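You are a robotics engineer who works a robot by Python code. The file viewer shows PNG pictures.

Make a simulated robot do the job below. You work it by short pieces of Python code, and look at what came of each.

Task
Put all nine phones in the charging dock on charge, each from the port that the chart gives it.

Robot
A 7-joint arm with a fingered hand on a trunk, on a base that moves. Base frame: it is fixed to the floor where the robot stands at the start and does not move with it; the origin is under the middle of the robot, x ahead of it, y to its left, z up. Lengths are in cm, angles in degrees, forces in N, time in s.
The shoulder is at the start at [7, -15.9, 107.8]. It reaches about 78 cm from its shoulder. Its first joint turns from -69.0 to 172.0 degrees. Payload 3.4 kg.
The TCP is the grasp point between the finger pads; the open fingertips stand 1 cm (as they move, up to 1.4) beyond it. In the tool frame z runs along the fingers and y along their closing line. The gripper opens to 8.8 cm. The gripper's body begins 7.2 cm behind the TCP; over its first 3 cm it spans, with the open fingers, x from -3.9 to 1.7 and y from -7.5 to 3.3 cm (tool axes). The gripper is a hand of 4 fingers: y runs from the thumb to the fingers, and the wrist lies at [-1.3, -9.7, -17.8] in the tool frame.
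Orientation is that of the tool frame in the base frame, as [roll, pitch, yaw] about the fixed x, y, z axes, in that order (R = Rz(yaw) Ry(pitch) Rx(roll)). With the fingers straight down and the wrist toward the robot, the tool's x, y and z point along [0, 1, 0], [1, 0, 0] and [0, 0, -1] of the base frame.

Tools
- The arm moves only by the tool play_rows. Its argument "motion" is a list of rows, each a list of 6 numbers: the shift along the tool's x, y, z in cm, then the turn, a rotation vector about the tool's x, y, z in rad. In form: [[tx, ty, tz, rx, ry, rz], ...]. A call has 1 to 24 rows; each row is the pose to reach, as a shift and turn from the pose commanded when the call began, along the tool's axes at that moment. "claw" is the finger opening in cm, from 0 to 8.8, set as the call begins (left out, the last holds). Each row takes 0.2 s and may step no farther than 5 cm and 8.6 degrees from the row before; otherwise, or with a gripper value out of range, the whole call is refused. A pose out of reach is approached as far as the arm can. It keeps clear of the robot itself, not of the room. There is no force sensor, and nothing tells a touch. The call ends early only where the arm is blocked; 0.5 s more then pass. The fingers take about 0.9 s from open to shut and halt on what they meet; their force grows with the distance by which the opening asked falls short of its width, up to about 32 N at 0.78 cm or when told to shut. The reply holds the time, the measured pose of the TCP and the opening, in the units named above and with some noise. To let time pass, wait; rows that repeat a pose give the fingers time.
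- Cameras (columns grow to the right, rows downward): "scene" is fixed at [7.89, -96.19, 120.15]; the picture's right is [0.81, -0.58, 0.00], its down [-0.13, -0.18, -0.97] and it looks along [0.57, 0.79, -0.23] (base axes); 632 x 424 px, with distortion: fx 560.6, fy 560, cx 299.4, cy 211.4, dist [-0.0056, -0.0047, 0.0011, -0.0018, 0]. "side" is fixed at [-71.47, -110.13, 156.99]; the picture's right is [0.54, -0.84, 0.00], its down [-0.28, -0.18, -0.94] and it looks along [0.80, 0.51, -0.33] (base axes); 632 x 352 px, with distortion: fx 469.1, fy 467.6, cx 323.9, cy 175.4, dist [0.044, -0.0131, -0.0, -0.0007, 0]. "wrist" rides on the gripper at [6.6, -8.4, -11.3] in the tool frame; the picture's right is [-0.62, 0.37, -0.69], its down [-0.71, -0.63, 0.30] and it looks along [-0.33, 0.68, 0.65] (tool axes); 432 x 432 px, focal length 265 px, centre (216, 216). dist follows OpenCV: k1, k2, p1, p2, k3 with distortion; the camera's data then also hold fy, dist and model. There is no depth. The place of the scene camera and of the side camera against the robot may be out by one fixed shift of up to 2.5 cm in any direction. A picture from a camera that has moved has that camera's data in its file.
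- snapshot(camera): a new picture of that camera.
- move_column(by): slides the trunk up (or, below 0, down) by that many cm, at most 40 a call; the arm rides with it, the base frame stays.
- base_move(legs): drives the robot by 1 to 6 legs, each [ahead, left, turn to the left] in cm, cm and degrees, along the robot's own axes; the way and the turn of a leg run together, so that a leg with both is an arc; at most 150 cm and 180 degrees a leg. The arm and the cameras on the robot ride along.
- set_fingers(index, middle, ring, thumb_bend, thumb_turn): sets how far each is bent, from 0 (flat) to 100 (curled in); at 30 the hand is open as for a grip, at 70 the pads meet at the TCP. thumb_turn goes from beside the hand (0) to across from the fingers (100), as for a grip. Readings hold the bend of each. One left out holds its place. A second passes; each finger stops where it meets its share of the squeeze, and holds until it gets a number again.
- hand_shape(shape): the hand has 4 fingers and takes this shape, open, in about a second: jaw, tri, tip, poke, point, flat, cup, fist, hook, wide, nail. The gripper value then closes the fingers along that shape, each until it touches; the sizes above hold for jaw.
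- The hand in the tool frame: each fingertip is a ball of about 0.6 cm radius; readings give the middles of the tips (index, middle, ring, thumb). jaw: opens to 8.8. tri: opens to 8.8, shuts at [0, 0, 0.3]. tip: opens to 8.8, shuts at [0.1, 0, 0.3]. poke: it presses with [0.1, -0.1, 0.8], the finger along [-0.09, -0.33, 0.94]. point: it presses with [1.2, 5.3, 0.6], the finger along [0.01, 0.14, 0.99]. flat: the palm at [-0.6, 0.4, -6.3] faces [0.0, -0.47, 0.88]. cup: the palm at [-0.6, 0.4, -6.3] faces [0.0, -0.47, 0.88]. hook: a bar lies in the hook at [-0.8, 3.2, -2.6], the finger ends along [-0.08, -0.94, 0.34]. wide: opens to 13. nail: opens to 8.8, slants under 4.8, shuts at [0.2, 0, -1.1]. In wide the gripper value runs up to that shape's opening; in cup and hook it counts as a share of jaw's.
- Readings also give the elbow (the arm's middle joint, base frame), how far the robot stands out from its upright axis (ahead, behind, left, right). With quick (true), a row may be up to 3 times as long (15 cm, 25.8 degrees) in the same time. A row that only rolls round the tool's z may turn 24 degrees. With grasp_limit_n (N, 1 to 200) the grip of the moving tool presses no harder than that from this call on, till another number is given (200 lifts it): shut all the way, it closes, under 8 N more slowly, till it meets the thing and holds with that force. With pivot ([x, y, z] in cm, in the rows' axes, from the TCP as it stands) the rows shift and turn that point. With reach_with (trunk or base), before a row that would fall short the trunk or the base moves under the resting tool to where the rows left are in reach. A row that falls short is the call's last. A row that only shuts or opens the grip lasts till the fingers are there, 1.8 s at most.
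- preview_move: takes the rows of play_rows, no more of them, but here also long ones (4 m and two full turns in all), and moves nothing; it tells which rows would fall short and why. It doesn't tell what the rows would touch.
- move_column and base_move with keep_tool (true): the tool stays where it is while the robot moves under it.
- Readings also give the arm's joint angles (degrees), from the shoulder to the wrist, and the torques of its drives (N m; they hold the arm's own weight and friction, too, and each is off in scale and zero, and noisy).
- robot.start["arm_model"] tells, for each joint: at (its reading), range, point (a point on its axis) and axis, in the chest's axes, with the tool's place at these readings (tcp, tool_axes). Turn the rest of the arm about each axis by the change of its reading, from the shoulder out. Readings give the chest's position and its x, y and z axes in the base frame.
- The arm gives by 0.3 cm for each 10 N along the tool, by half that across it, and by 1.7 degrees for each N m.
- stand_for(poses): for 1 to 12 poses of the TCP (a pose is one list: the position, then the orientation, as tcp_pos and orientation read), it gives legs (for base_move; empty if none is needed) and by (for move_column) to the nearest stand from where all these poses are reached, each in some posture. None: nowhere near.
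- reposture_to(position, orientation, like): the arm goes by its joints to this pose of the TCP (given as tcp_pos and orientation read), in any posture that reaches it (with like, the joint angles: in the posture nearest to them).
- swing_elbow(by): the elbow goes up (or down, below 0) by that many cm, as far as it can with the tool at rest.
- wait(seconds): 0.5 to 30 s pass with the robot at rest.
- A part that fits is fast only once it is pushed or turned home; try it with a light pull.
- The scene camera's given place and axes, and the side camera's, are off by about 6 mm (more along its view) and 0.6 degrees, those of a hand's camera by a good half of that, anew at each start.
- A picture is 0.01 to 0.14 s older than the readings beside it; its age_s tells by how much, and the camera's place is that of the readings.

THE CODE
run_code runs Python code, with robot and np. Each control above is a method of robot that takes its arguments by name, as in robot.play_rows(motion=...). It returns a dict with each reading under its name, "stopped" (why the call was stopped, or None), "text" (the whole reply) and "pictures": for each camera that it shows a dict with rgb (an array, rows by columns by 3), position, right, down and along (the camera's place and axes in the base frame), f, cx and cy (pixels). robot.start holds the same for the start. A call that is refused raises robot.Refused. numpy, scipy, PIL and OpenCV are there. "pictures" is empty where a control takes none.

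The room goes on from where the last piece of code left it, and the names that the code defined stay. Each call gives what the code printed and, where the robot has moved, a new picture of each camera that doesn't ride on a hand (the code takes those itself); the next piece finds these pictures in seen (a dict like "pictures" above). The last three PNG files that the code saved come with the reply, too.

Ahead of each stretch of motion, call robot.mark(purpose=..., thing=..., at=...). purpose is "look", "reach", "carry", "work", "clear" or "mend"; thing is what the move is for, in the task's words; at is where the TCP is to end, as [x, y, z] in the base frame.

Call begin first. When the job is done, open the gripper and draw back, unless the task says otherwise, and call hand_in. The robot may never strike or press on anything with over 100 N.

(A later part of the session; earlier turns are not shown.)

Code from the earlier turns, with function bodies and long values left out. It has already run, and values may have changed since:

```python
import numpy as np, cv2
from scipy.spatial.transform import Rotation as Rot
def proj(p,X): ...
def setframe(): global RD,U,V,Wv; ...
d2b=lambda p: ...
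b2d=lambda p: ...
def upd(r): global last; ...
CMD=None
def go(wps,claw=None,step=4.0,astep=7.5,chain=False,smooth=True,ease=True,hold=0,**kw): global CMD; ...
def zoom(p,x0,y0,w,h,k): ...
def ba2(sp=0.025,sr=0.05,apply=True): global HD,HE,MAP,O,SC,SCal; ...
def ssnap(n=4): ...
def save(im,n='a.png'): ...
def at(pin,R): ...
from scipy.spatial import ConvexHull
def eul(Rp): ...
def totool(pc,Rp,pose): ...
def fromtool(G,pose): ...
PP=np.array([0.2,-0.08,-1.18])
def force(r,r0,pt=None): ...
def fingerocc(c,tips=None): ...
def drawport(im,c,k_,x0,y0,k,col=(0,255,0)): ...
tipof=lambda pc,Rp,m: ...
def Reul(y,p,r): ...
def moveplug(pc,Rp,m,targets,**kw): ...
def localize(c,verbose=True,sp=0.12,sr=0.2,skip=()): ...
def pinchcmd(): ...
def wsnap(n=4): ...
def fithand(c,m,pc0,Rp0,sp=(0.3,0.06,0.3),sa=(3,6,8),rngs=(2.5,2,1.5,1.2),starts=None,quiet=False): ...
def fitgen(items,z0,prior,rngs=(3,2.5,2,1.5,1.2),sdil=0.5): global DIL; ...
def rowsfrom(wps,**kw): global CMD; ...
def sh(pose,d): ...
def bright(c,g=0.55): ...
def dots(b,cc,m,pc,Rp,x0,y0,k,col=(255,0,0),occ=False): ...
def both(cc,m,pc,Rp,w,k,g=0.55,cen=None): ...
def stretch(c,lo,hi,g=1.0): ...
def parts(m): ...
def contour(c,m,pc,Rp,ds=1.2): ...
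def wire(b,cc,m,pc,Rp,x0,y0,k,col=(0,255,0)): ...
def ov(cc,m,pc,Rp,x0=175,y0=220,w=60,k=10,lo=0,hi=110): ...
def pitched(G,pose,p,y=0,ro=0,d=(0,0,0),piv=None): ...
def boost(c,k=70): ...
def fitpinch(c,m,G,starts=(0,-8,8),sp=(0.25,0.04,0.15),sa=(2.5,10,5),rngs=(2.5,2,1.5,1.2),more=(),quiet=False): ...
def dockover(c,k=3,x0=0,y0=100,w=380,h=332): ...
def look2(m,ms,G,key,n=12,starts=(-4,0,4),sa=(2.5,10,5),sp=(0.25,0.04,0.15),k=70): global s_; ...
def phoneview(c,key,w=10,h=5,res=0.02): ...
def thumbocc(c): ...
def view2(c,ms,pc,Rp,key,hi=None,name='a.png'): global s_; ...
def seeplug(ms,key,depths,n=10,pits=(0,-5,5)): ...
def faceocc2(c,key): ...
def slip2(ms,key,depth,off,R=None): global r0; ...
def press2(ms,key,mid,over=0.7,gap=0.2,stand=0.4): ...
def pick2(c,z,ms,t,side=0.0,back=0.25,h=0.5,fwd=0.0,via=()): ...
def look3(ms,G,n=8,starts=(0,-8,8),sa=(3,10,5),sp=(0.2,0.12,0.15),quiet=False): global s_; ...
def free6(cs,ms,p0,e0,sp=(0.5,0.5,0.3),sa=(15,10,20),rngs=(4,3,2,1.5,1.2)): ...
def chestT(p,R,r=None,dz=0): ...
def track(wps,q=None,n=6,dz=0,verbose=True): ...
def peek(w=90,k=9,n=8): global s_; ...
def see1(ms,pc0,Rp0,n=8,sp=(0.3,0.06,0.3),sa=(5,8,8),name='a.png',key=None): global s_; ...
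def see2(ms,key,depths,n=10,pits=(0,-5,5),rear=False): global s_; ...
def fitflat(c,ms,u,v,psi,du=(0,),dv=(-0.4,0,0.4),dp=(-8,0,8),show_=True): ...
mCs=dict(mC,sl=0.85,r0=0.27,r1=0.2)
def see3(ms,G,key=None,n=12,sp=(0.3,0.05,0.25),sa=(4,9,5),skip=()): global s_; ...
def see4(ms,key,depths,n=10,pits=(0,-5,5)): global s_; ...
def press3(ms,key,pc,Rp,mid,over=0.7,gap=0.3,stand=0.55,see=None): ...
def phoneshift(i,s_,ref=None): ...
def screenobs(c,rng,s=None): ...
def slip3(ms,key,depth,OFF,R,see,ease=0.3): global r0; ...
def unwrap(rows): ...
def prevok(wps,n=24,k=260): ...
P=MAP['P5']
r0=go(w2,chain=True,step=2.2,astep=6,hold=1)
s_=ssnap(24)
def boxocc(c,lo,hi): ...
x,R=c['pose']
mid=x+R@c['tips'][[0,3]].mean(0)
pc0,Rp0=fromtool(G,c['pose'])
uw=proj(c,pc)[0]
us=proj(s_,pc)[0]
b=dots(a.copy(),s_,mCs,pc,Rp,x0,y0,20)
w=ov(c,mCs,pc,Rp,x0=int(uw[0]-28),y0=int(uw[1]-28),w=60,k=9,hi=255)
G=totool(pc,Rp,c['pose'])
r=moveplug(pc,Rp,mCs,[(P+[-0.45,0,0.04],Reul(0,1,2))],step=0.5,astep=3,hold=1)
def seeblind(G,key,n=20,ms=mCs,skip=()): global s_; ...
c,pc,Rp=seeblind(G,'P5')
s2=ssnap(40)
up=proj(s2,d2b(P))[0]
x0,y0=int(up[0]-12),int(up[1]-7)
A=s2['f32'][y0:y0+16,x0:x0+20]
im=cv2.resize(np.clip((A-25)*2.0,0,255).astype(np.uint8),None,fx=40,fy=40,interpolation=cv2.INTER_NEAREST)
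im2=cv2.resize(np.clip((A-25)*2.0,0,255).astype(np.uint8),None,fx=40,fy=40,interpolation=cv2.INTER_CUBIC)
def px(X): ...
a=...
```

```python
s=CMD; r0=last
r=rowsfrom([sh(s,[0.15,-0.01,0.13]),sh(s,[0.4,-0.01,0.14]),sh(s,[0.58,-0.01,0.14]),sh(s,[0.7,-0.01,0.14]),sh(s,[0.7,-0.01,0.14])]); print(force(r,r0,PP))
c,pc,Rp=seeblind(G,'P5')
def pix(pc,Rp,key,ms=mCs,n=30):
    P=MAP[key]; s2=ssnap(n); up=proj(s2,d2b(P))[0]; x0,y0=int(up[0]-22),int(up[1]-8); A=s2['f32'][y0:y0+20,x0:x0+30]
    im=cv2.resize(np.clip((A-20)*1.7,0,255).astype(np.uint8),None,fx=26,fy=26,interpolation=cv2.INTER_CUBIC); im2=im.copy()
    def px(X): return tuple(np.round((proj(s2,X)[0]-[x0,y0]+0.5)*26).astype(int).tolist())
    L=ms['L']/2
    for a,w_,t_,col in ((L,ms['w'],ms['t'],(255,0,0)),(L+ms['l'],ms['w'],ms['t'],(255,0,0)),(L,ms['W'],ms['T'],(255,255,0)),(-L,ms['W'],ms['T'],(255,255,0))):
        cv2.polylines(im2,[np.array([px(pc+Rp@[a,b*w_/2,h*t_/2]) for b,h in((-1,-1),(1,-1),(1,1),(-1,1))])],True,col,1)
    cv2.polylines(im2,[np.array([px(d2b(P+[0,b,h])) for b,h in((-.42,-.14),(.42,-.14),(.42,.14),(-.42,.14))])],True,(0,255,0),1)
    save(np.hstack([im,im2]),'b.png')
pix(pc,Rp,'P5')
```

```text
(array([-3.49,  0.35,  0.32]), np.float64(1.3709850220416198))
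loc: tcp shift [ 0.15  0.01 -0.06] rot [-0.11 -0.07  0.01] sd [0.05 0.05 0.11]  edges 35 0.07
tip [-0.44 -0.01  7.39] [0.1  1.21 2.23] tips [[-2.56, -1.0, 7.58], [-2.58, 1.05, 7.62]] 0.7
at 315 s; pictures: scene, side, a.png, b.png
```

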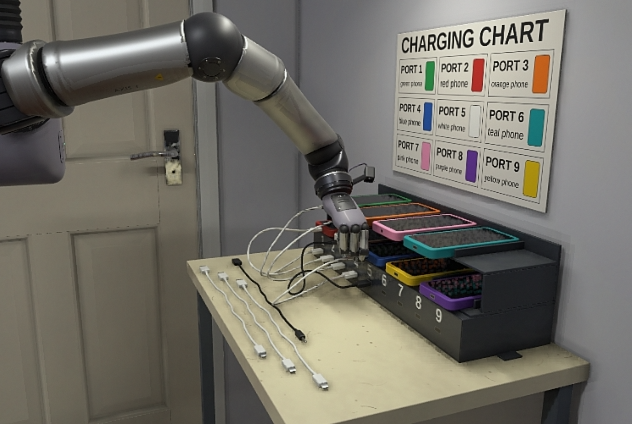

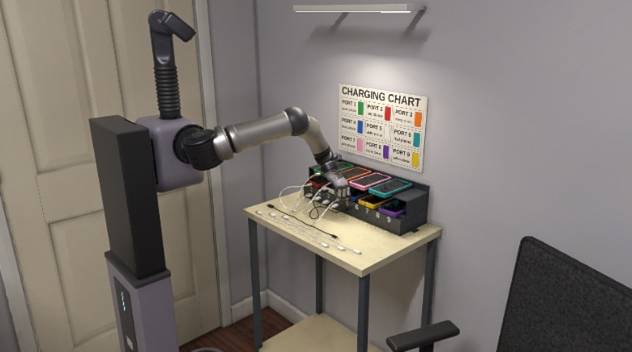

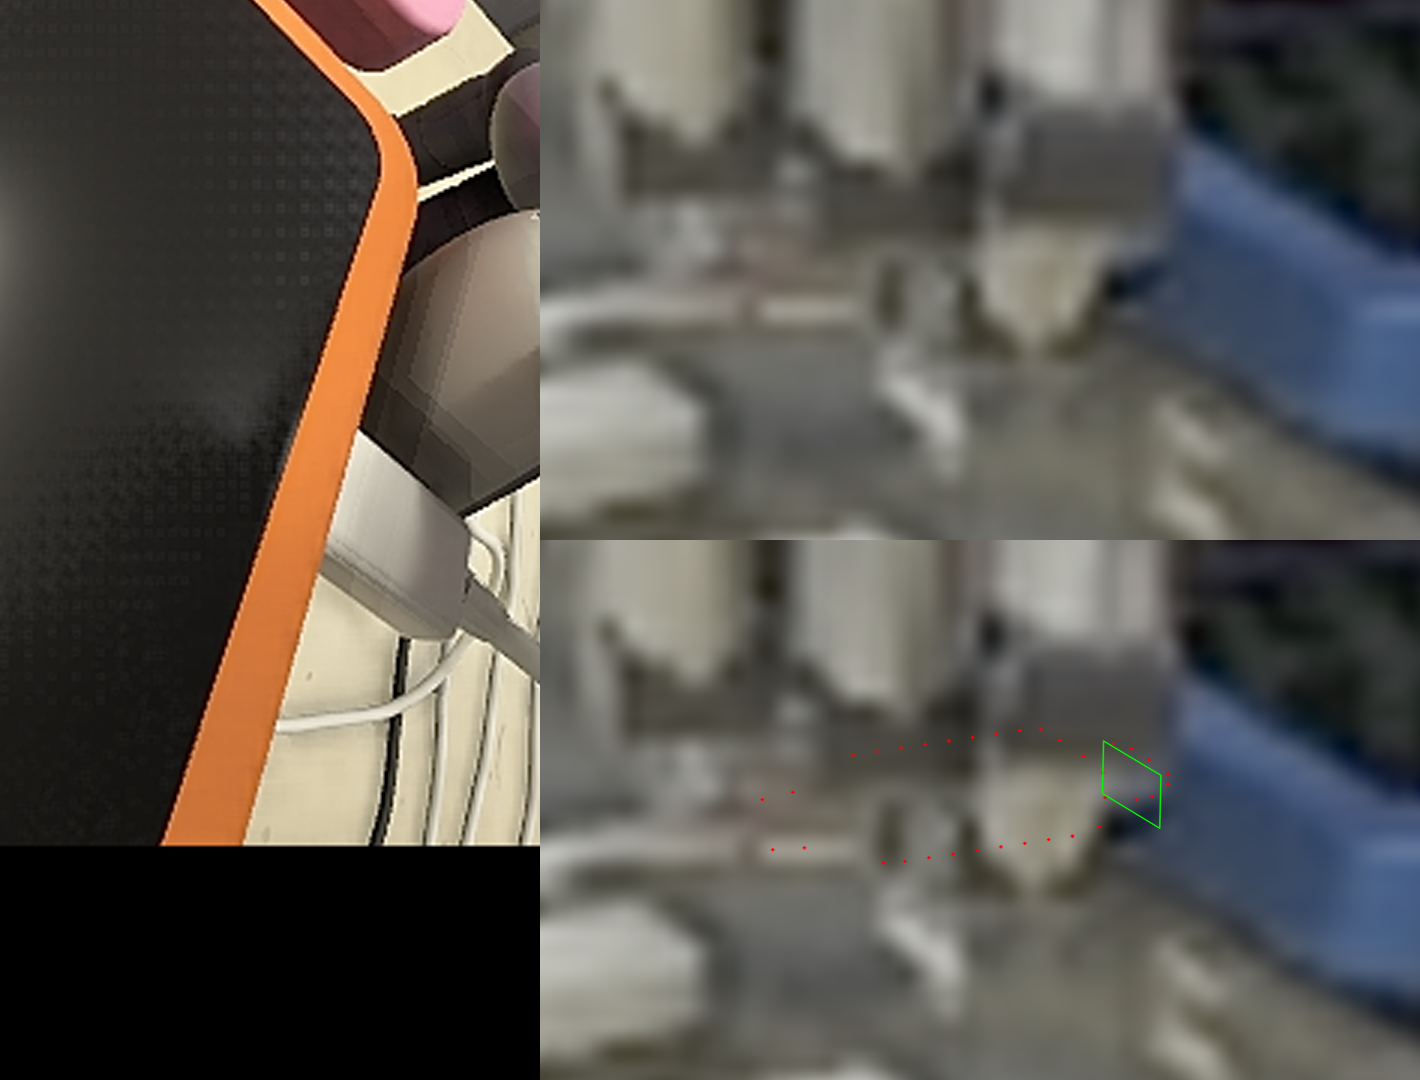

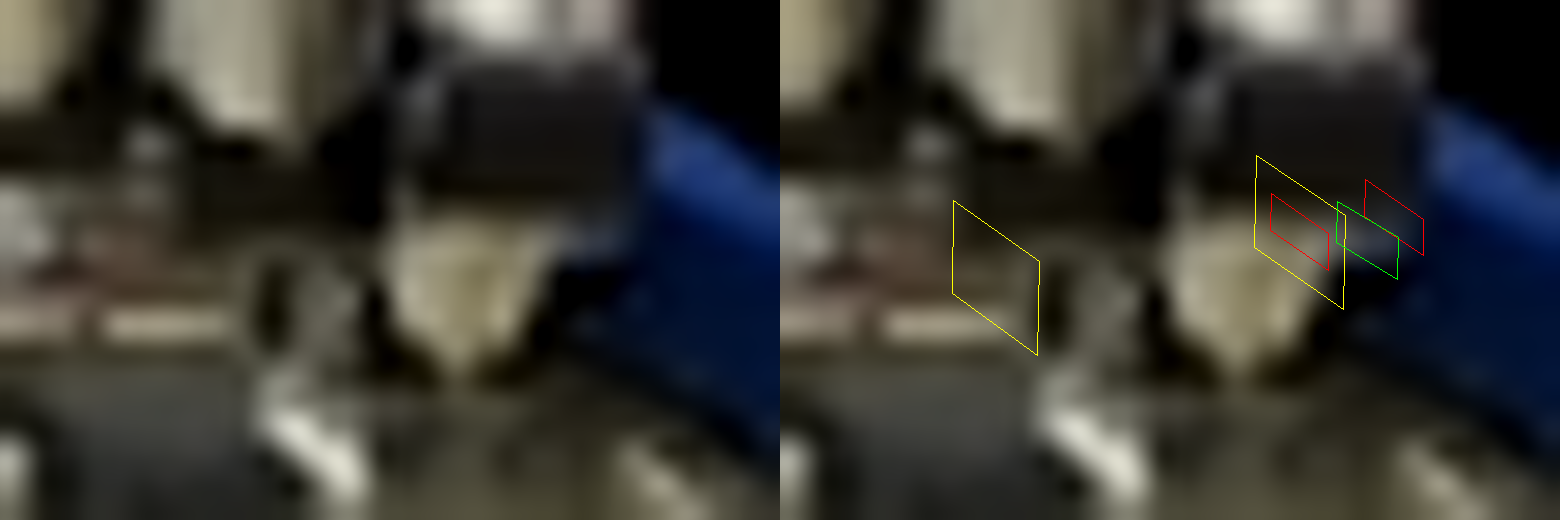

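```python
sA=ssnap(30); s=CMD; Rt=Rot.from_euler('z',-1.0,degrees=True).as_matrix()@CMD[1]; p=pinchcmd()
r=rowsfrom([at(p+[0.03,0.05,-0.04],CMD[1]),at(p+[0.08,-0.05,-0.04],CMD[1]),at(p+[0.16,0.0,0.0],Rt),at(p+[0.32,0.03,-0.04],Rt),at(p+[0.32,0.03,-0.04],Rt)],claw=0,grasp_limit_n=12); print(force(r,r0,PP))
c,pc,Rp=seeblind(G,'P5'); pix(pc,Rp,'P5')
sB=ssnap(30)
def cmp(ss,key='P5',k=20):
    up=proj(ss[0],d2b(MAP[key]))[0]; x0,y0=int(up[0]-28),int(up[1]-7); out=[]
    for q in ss:
        im=cv2.resize(np.clip((q['f32'][y0:y0+17,x0:x0+36]-20)*1.7,0,255).astype(np.uint8),None,fx=k,fy=k,interpolation=cv2.INTER_CUBIC)
        for i in range(0,36,2): cv2.line(im,(i*k,0),(i*k,8),(255,0,0),1); cv2.line(im,(i*k,17*k-8),(i*k,17*k),(255,0,0),1)
        out.append(im)
    save(np.vstack(out),'c.png')
cmp([sA,sB])
```

```text
(array([-6.68,  1.04,  0.22]), np.float64(0.8030102704786325))
loc: tcp shift [ 0.08  0.09 -0.08] rot [-0.19 -0.08 -0.05] sd [0.05 0.05 0.11]  edges 43 0.06
tip [-0.3   0.07  7.47] [-1.    1.18  2.26] tips [[-2.44, -0.88, 7.67], [-2.42, 1.17, 7.7]] 0.62
at 317 s; pictures: scene, side, a.png, b.png, c.png
```

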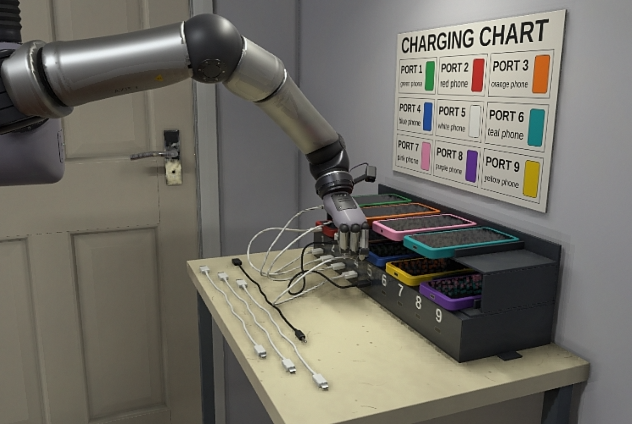

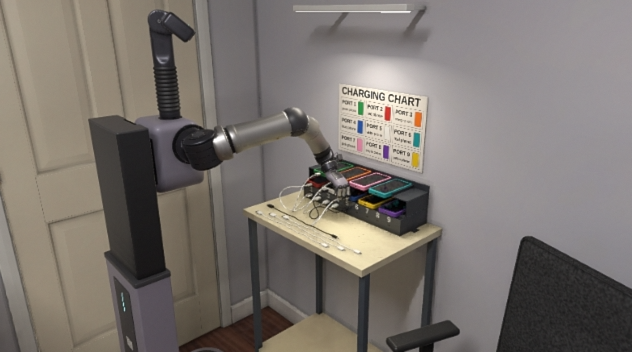

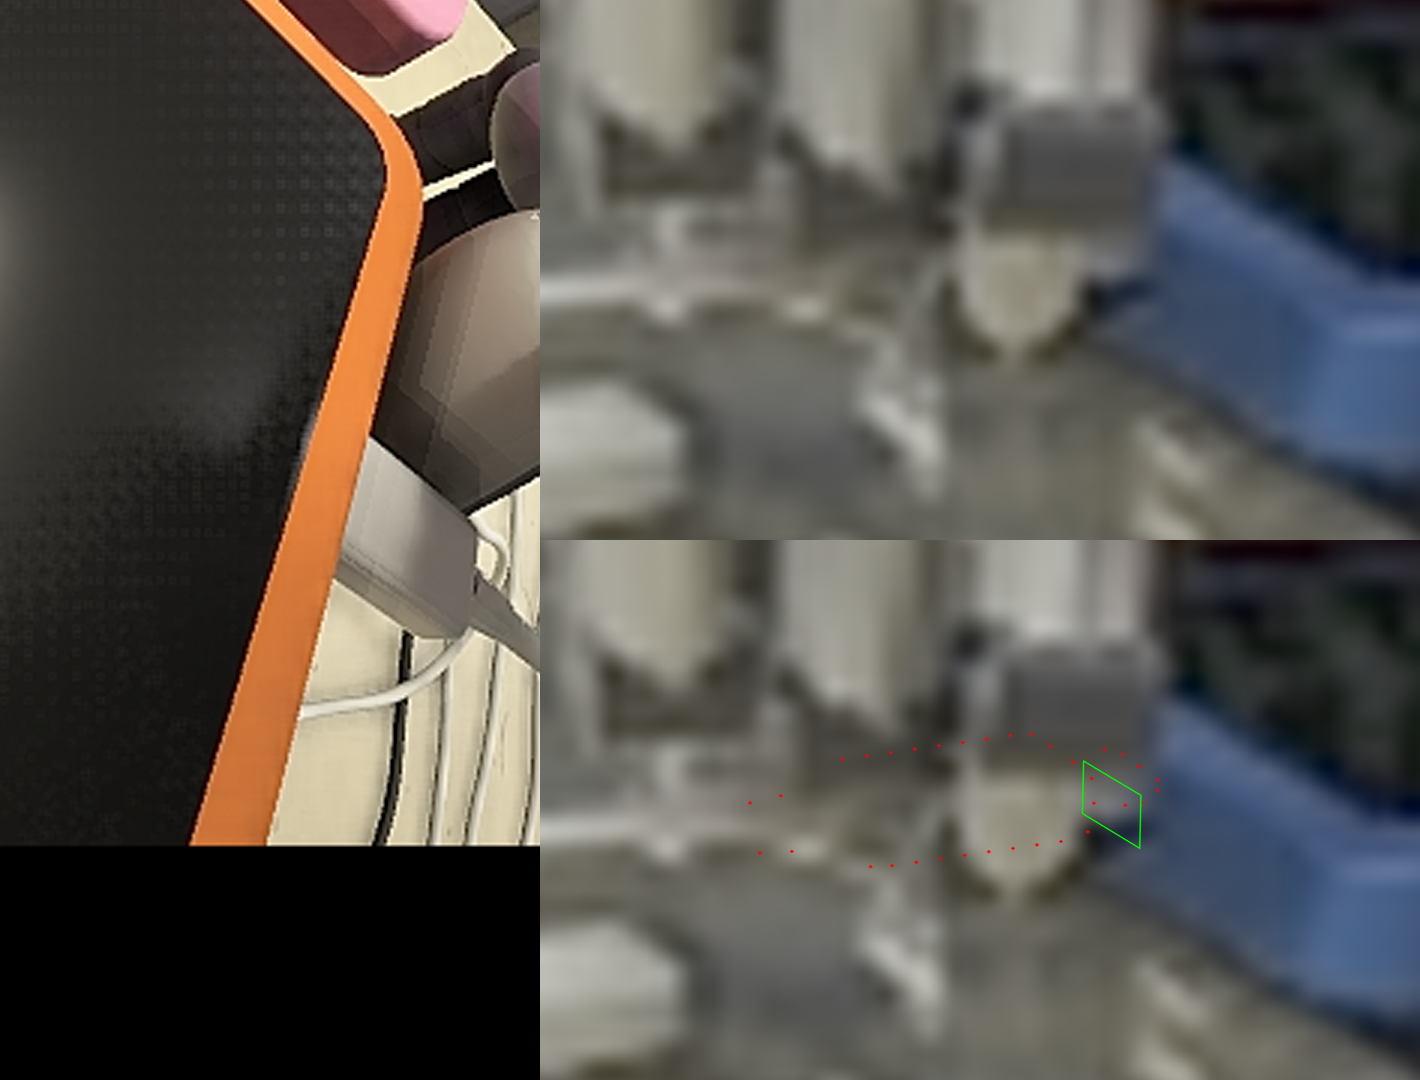

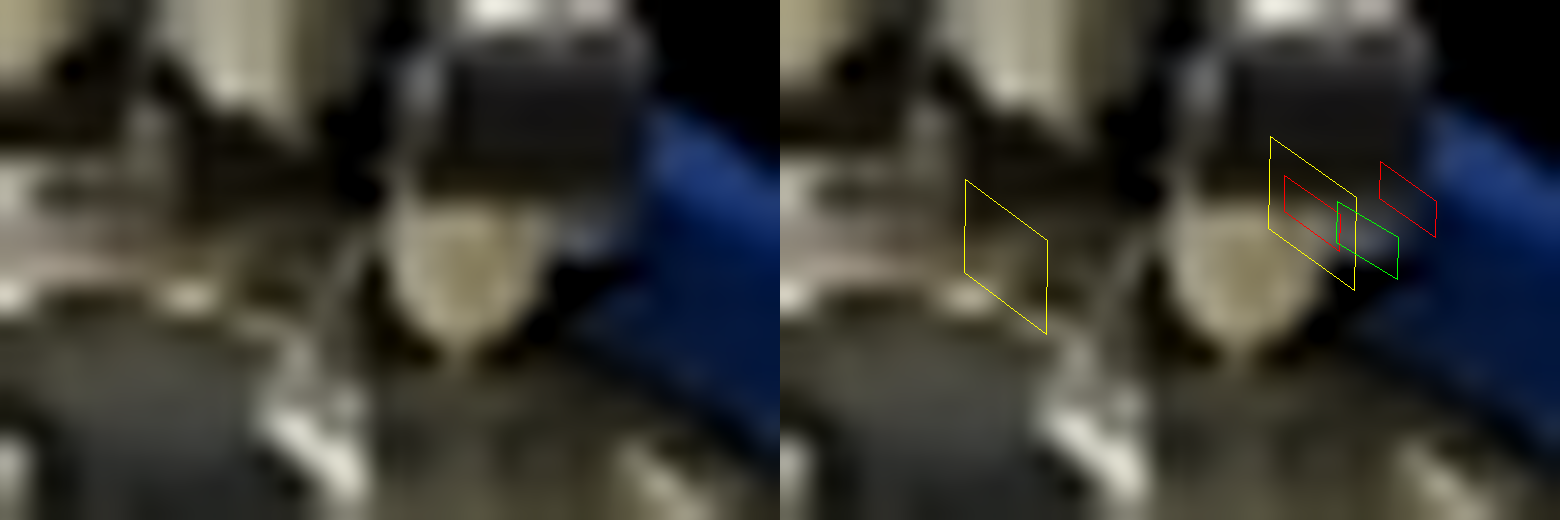

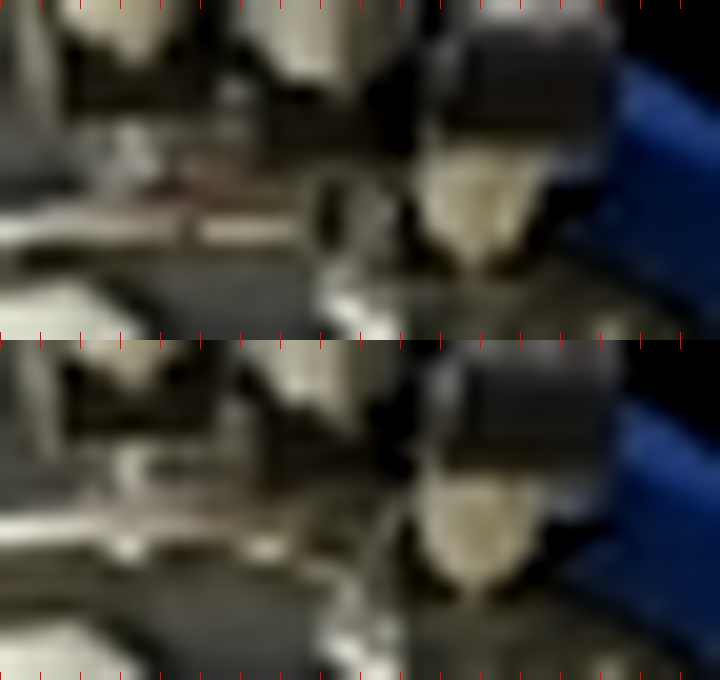

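```python
p=pinchcmd(); Rn=Rot.from_rotvec(-V*np.radians(6)).as_matrix()@Rot.from_euler('z',1.0,degrees=True).as_matrix()@CMD[1]; print((RD.T@Rn).round(2))
w=[at(p+[-0.7,0,0],CMD[1]),at(p+[-4.8,0,0.0],Rn)]
robot.mark(purpose='mend',thing='plug for the blue phone',at=w[-1][0].round(1).tolist())
r0=go(w,chain=True,step=1.0,hold=1,grasp_limit_n=8)
c,pc,Rp,G2=see1(mCs,lambda c:(fromtool(G,c['pose'])[0],Reul(0,0,2)),None,key='P5',n=16)
save(zoom(bright(c,0.8),0,0,432,432,2),'b.png')
```

```text
[[ 0.98 -0.07  0.18]
 [-0.07 -1.    0.01]
 [ 0.17 -0.02 -0.98]]
rows 6 t 318.1 tcp [-7.15 -0.18  6.68] err [-0.09  0.06  0.21] ang 0.67 open 0.62 q [115, 27, 34, 95, 85, 74, -21]
loc: tcp shift [-0.01 -0.07 -0.11] rot [-0.15 -0.24  0.38] sd [0.04 0.05 0.03] {'T12': 0.5} edges 42 0.10
fit d [ 0.01 -0.   -0.03 -1.34 -2.64 -4.53] sd [2.62 1.8  1.39] rms 0.28 score 0.64
tip [-4.9  -0.25  7.45] ypr [-4.59  2.54  0.76] pinch in plug frame [-0.35 -0.    0.34] dil 0.19 open 0.62
at 318 s; pictures: scene, side, a.png, b.png
```

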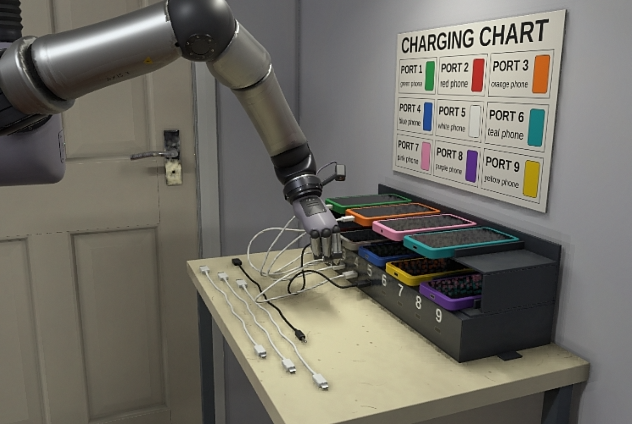

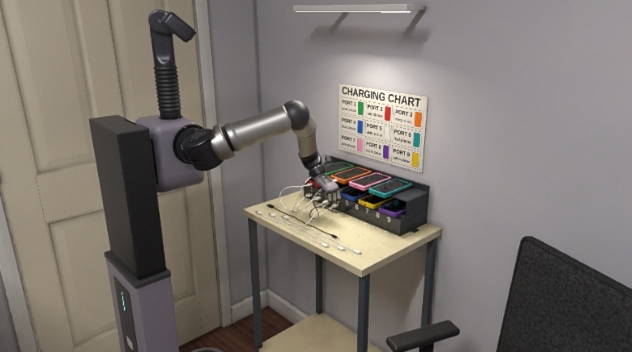

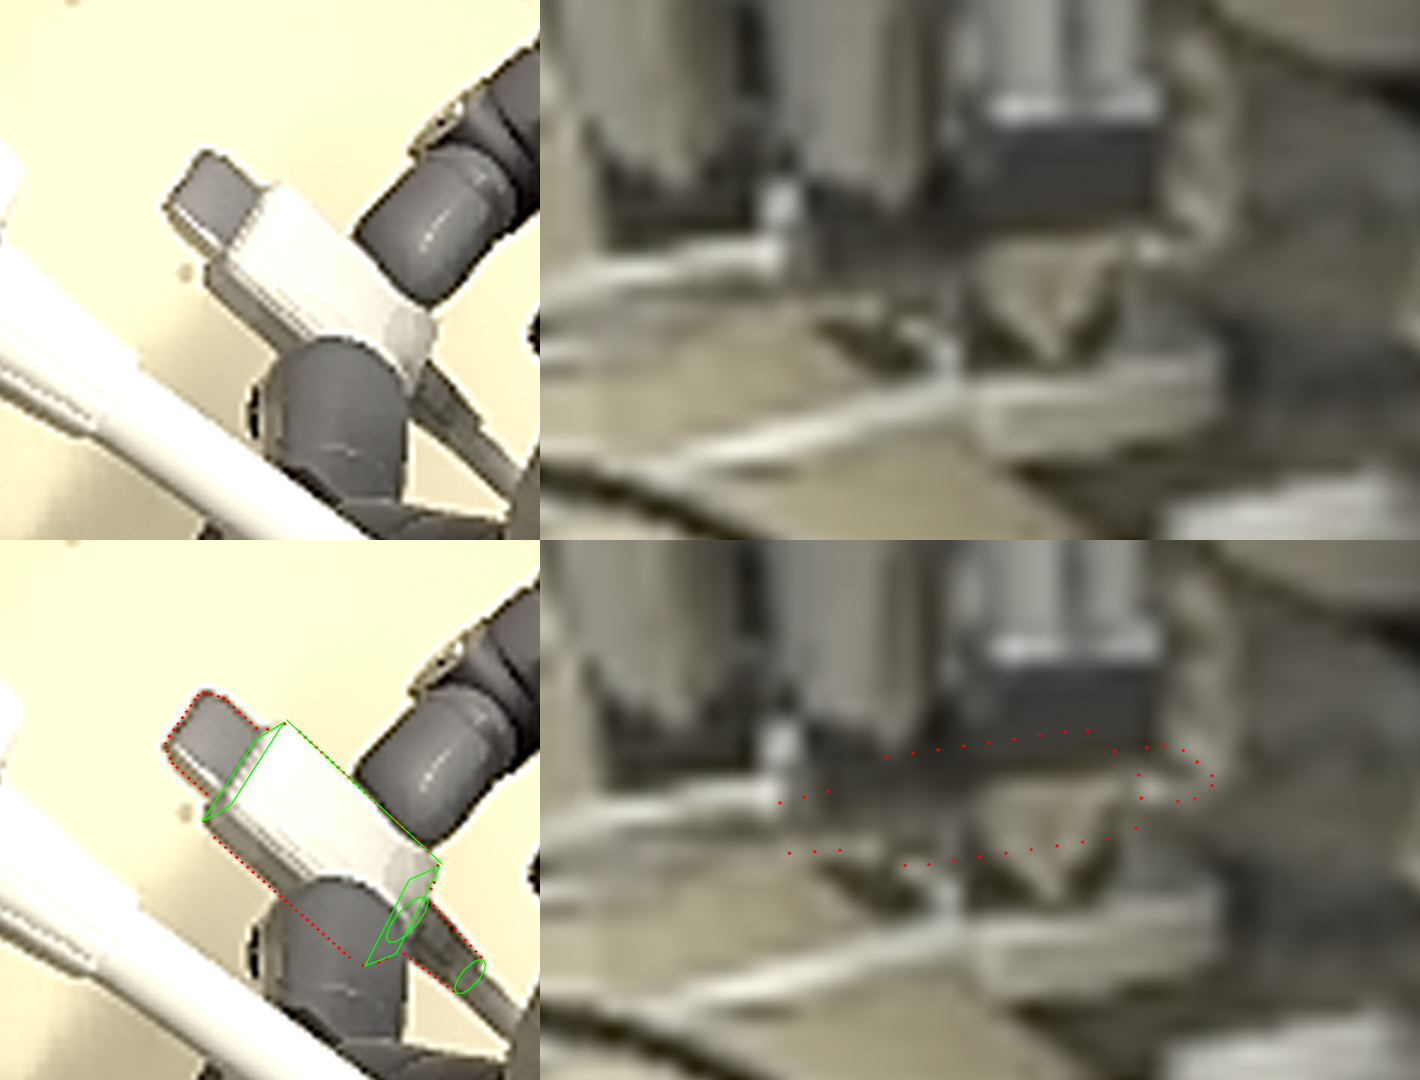

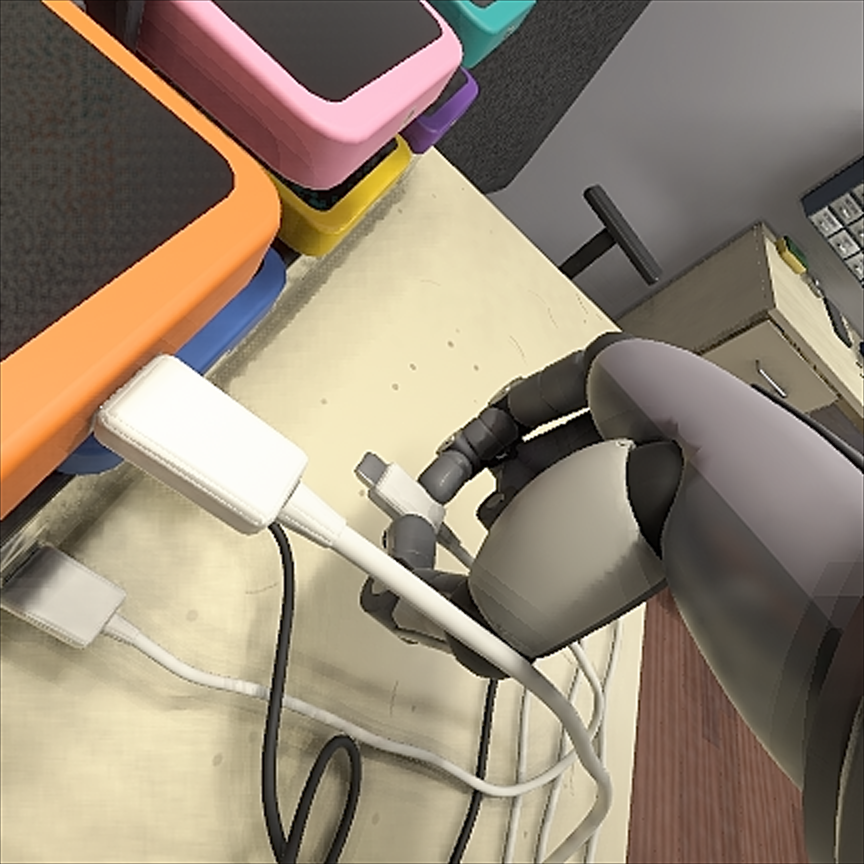

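```python
c=fingerocc(localize(wsnap(30),sr=0.3)); x,R=c['pose']; mid=x+R@c['tips'][[0,3]].mean(0); boost(c,80); print(eul(R@np.diag([1,-1,-1])),b2d(x+c['tips'][[0,3]]@R.T))
res=[]
for y_,p_ in ((0,-1),(-4,2.5),(-7,5)):
    p0=pc+R[:,1]*((mid-pc)@R[:,1]); pc1,Rp1=fithand(c,mCs,p0,Reul(y_,p_,1),sp=(0.3,0.05,0.3),sa=(4,10,10)); print('tip',tipof(pc1,Rp1,mCs),'ypr',eul(Rp1),'pinch',(mid-pc1)@Rp1,'dil %.2f'%DIL); res.append((pc1,Rp1))
pc,Rp=res[1]; uw=proj(c,pc+Rp[:,0]*0.2)[0]
save(ov(c,mCs,pc,Rp,x0=int(uw[0]-32),y0=int(uw[1]-32),w=64,k=10,hi=255))
```

```text
loc: tcp shift [-0.01 -0.07 -0.11] rot [-0.15 -0.24  0.38] sd [0.04 0.05 0.03] {'T12': 0.5} edges 42 0.10
[-4.57  9.65  1.51] [[-7.04 -1.1   7.61]
 [-6.98  0.93  7.8 ]]
fit d [-0.   -0.   -0.   -0.72 -3.37 -4.7 ] sd [2.27 1.92 1.43] rms 0.27 score 0.65
tip [-4.9  -0.25  7.45] ypr [-4.74  2.32  0.34] pinch [-0.35 -0.    0.34] dil 0.17
fit d [ 0.   -0.    0.01 -0.31  0.3  -1.04] sd [2.27 1.86 1.42] rms 0.21 score 0.67
tip [-4.89 -0.26  7.45] ypr [-5.03  2.19  0.73] pinch [-0.36 -0.    0.33] dil 0.13
fit d [ 0.   -0.    0.01  0.33  2.57  1.97] sd [2.26 1.79 1.39] rms 0.17 score 0.68
tip [-4.89 -0.26  7.46] ypr [-4.97  2.47  1.2 ] pinch [-0.36 -0.    0.33] dil 0.14
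at 318 s; pictures: a.png
```

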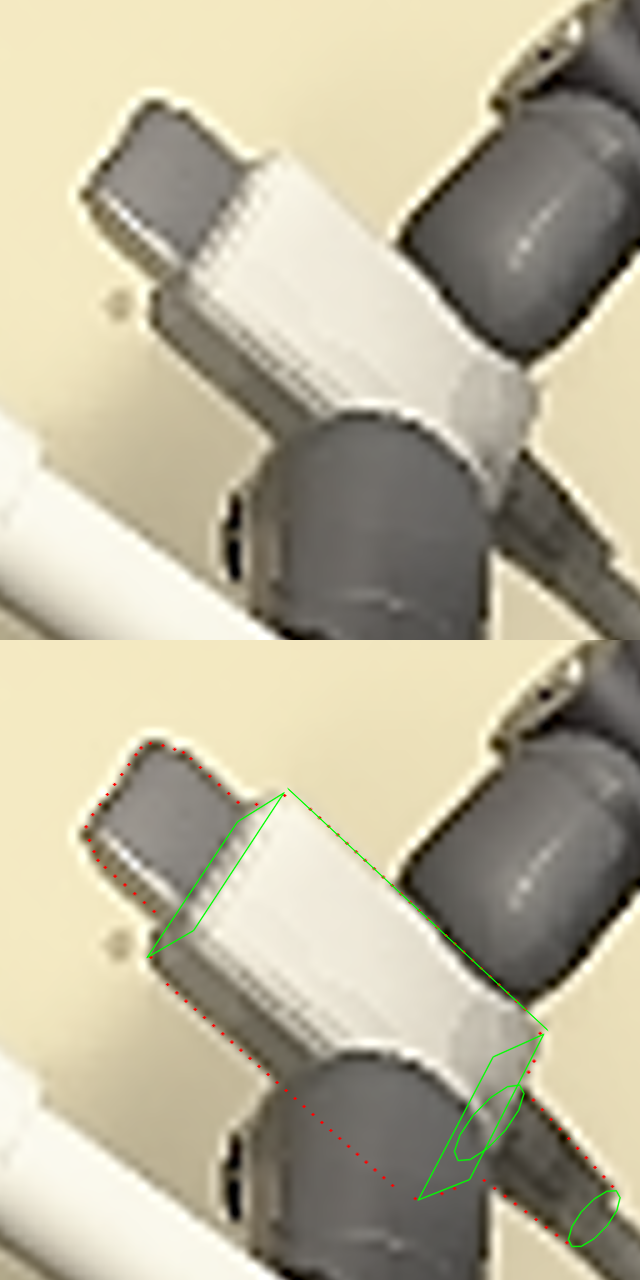

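```python
G=totool(pc,Rp,c['pose']); Gr=totool(pc,Rp,c['pose_read'])
robot.mark(purpose='work',thing='plug into the blue phone',at=(CMD[0]+RD@np.array([4.7,0.1,-0.1])).round(1).tolist())
r0=moveplug(pc,Rp,mCs,[(P+[-2.3,-0.03,0.15],Reul(0,1.5,1.7)),(P+[-0.5,-0.03,0.12],Reul(0,1.5,1.7))],step=0.8,astep=3,hold=1)
c,pc,Rp=seeblind(G,'P5'); pr,Rr=fromtool(Gr,c['pose_read']); print('by readings',tipof(pr,Rr,mCs),eul(Rr)); pix(pr,Rr,'P5')
```

```text
rows 6 t 319.4 tcp [-3.42 -0.01  6.34] err [-0.13  0.17 -0.08] ang 0.29 open 0.62 q [112, 25, 36, 86, 86, 71, -31]
loc: tcp shift [ 0.06 -0.03  0.1 ] rot [-0.24 -0.18 -0.09] sd [0.04 0.04 0.13]  edges 45 0.06
tip [-1.1   0.14  7.31] [0.22 1.97 1.5 ] tips [[-3.16, -0.9, 7.46], [-3.29, 1.13, 7.68]] 0.62
by readings [-1.16  0.11  7.09] [0.49 1.58 1.62]
at 319 s; pictures: scene, side, a.png, b.png
```

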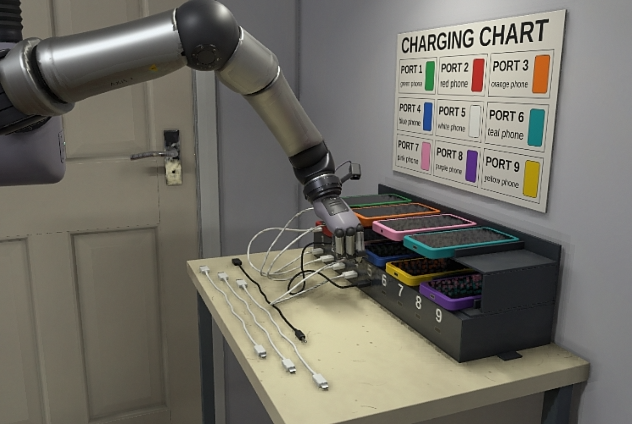

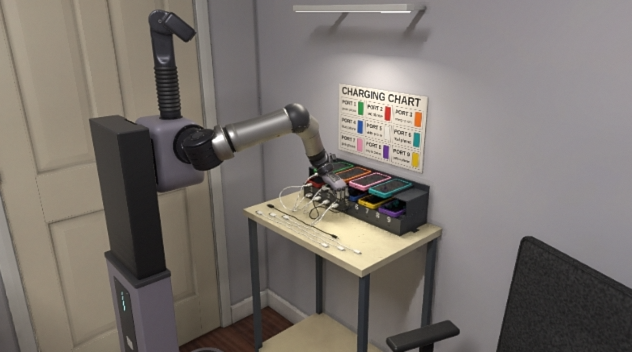

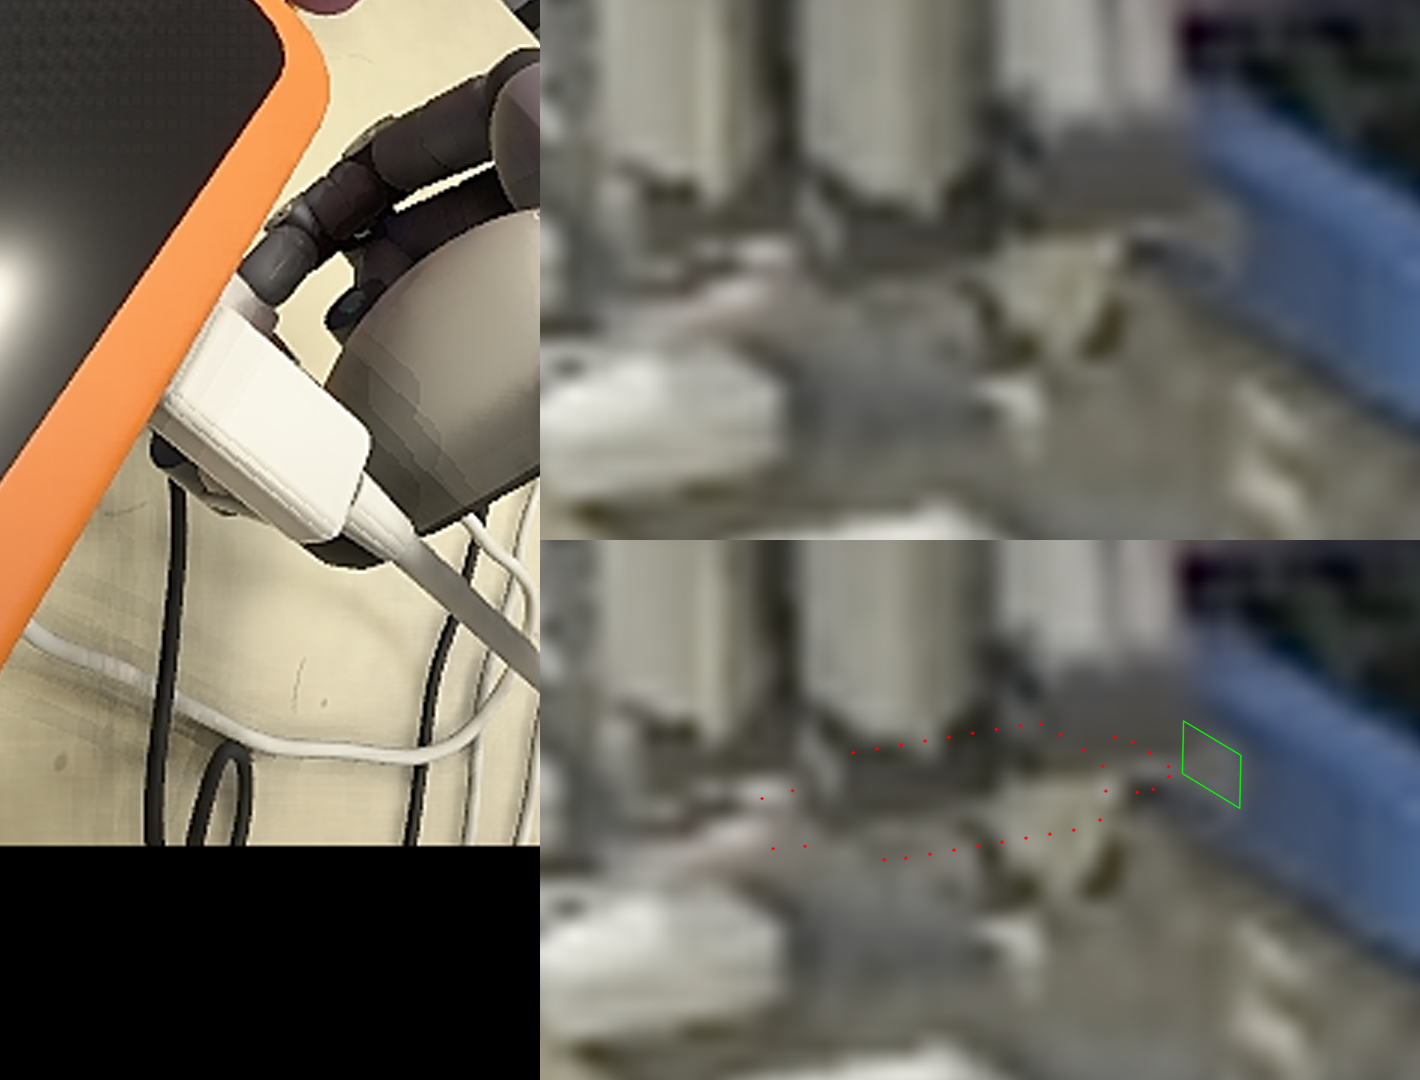

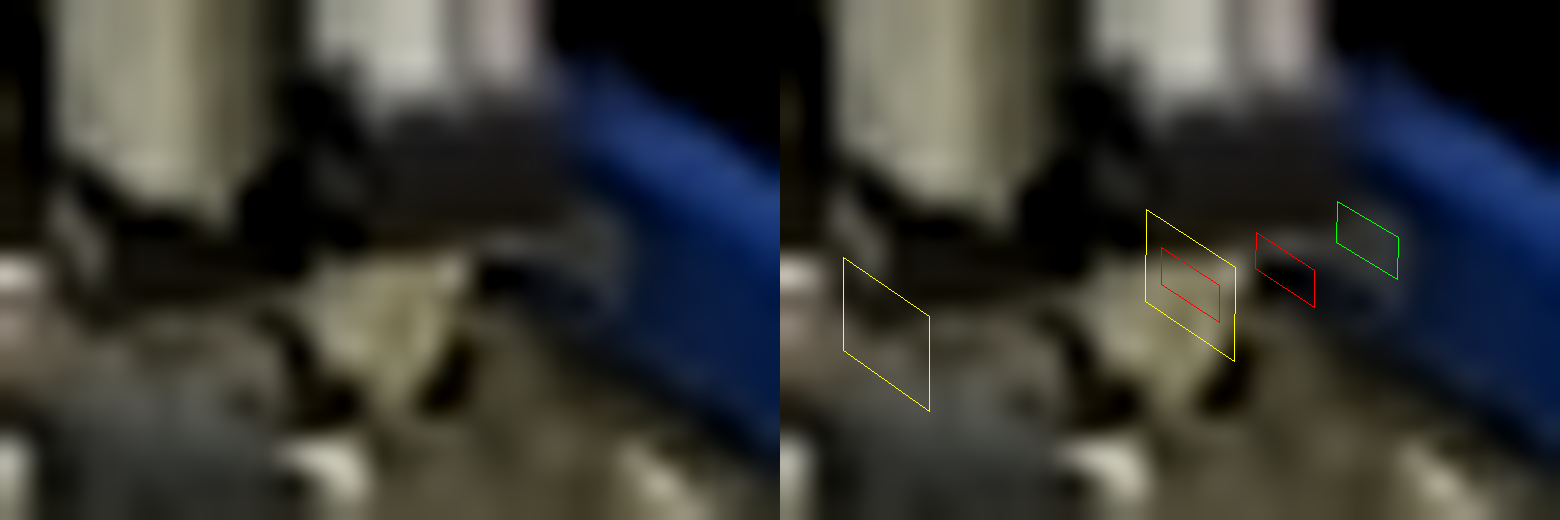

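```python
s=CMD; sA=ssnap(30)
r=rowsfrom([sh(s,[0.2,-0.11,0.02]),sh(s,[0.42,-0.12,0.02]),sh(s,[0.6,-0.12,0.02]),sh(s,[0.74,-0.12,0.02]),sh(s,[0.74,-0.12,0.02])]); print(force(r,r0,PP))
c,pc,Rp=seeblind(G,'P5'); pr,Rr=fromtool(Gr,c['pose_read']); print('by readings',tipof(pr,Rr,mCs),eul(Rr)); pix(pc,Rp,'P5'); sB=ssnap(30); cmp([sA,sB])
```

```text
(array([-1.42, -0.58, -0.46]), np.float64(1.4721312518099399))
loc: tcp shift [ 0.09  0.03 -0.03] rot [-0.09 -0.04  0.05] sd [0.04 0.03 0.1 ]  edges 51 0.06
tip [-0.43  0.03  7.43] [0.16 2.01 1.53] tips [[-2.5, -1.0, 7.58], [-2.71, 1.0, 7.72]] 0.6
by readings [-0.52 -0.07  7.34] [0.36 1.68 1.42]
at 321 s; pictures: scene, side, a.png, b.png, c.png
```

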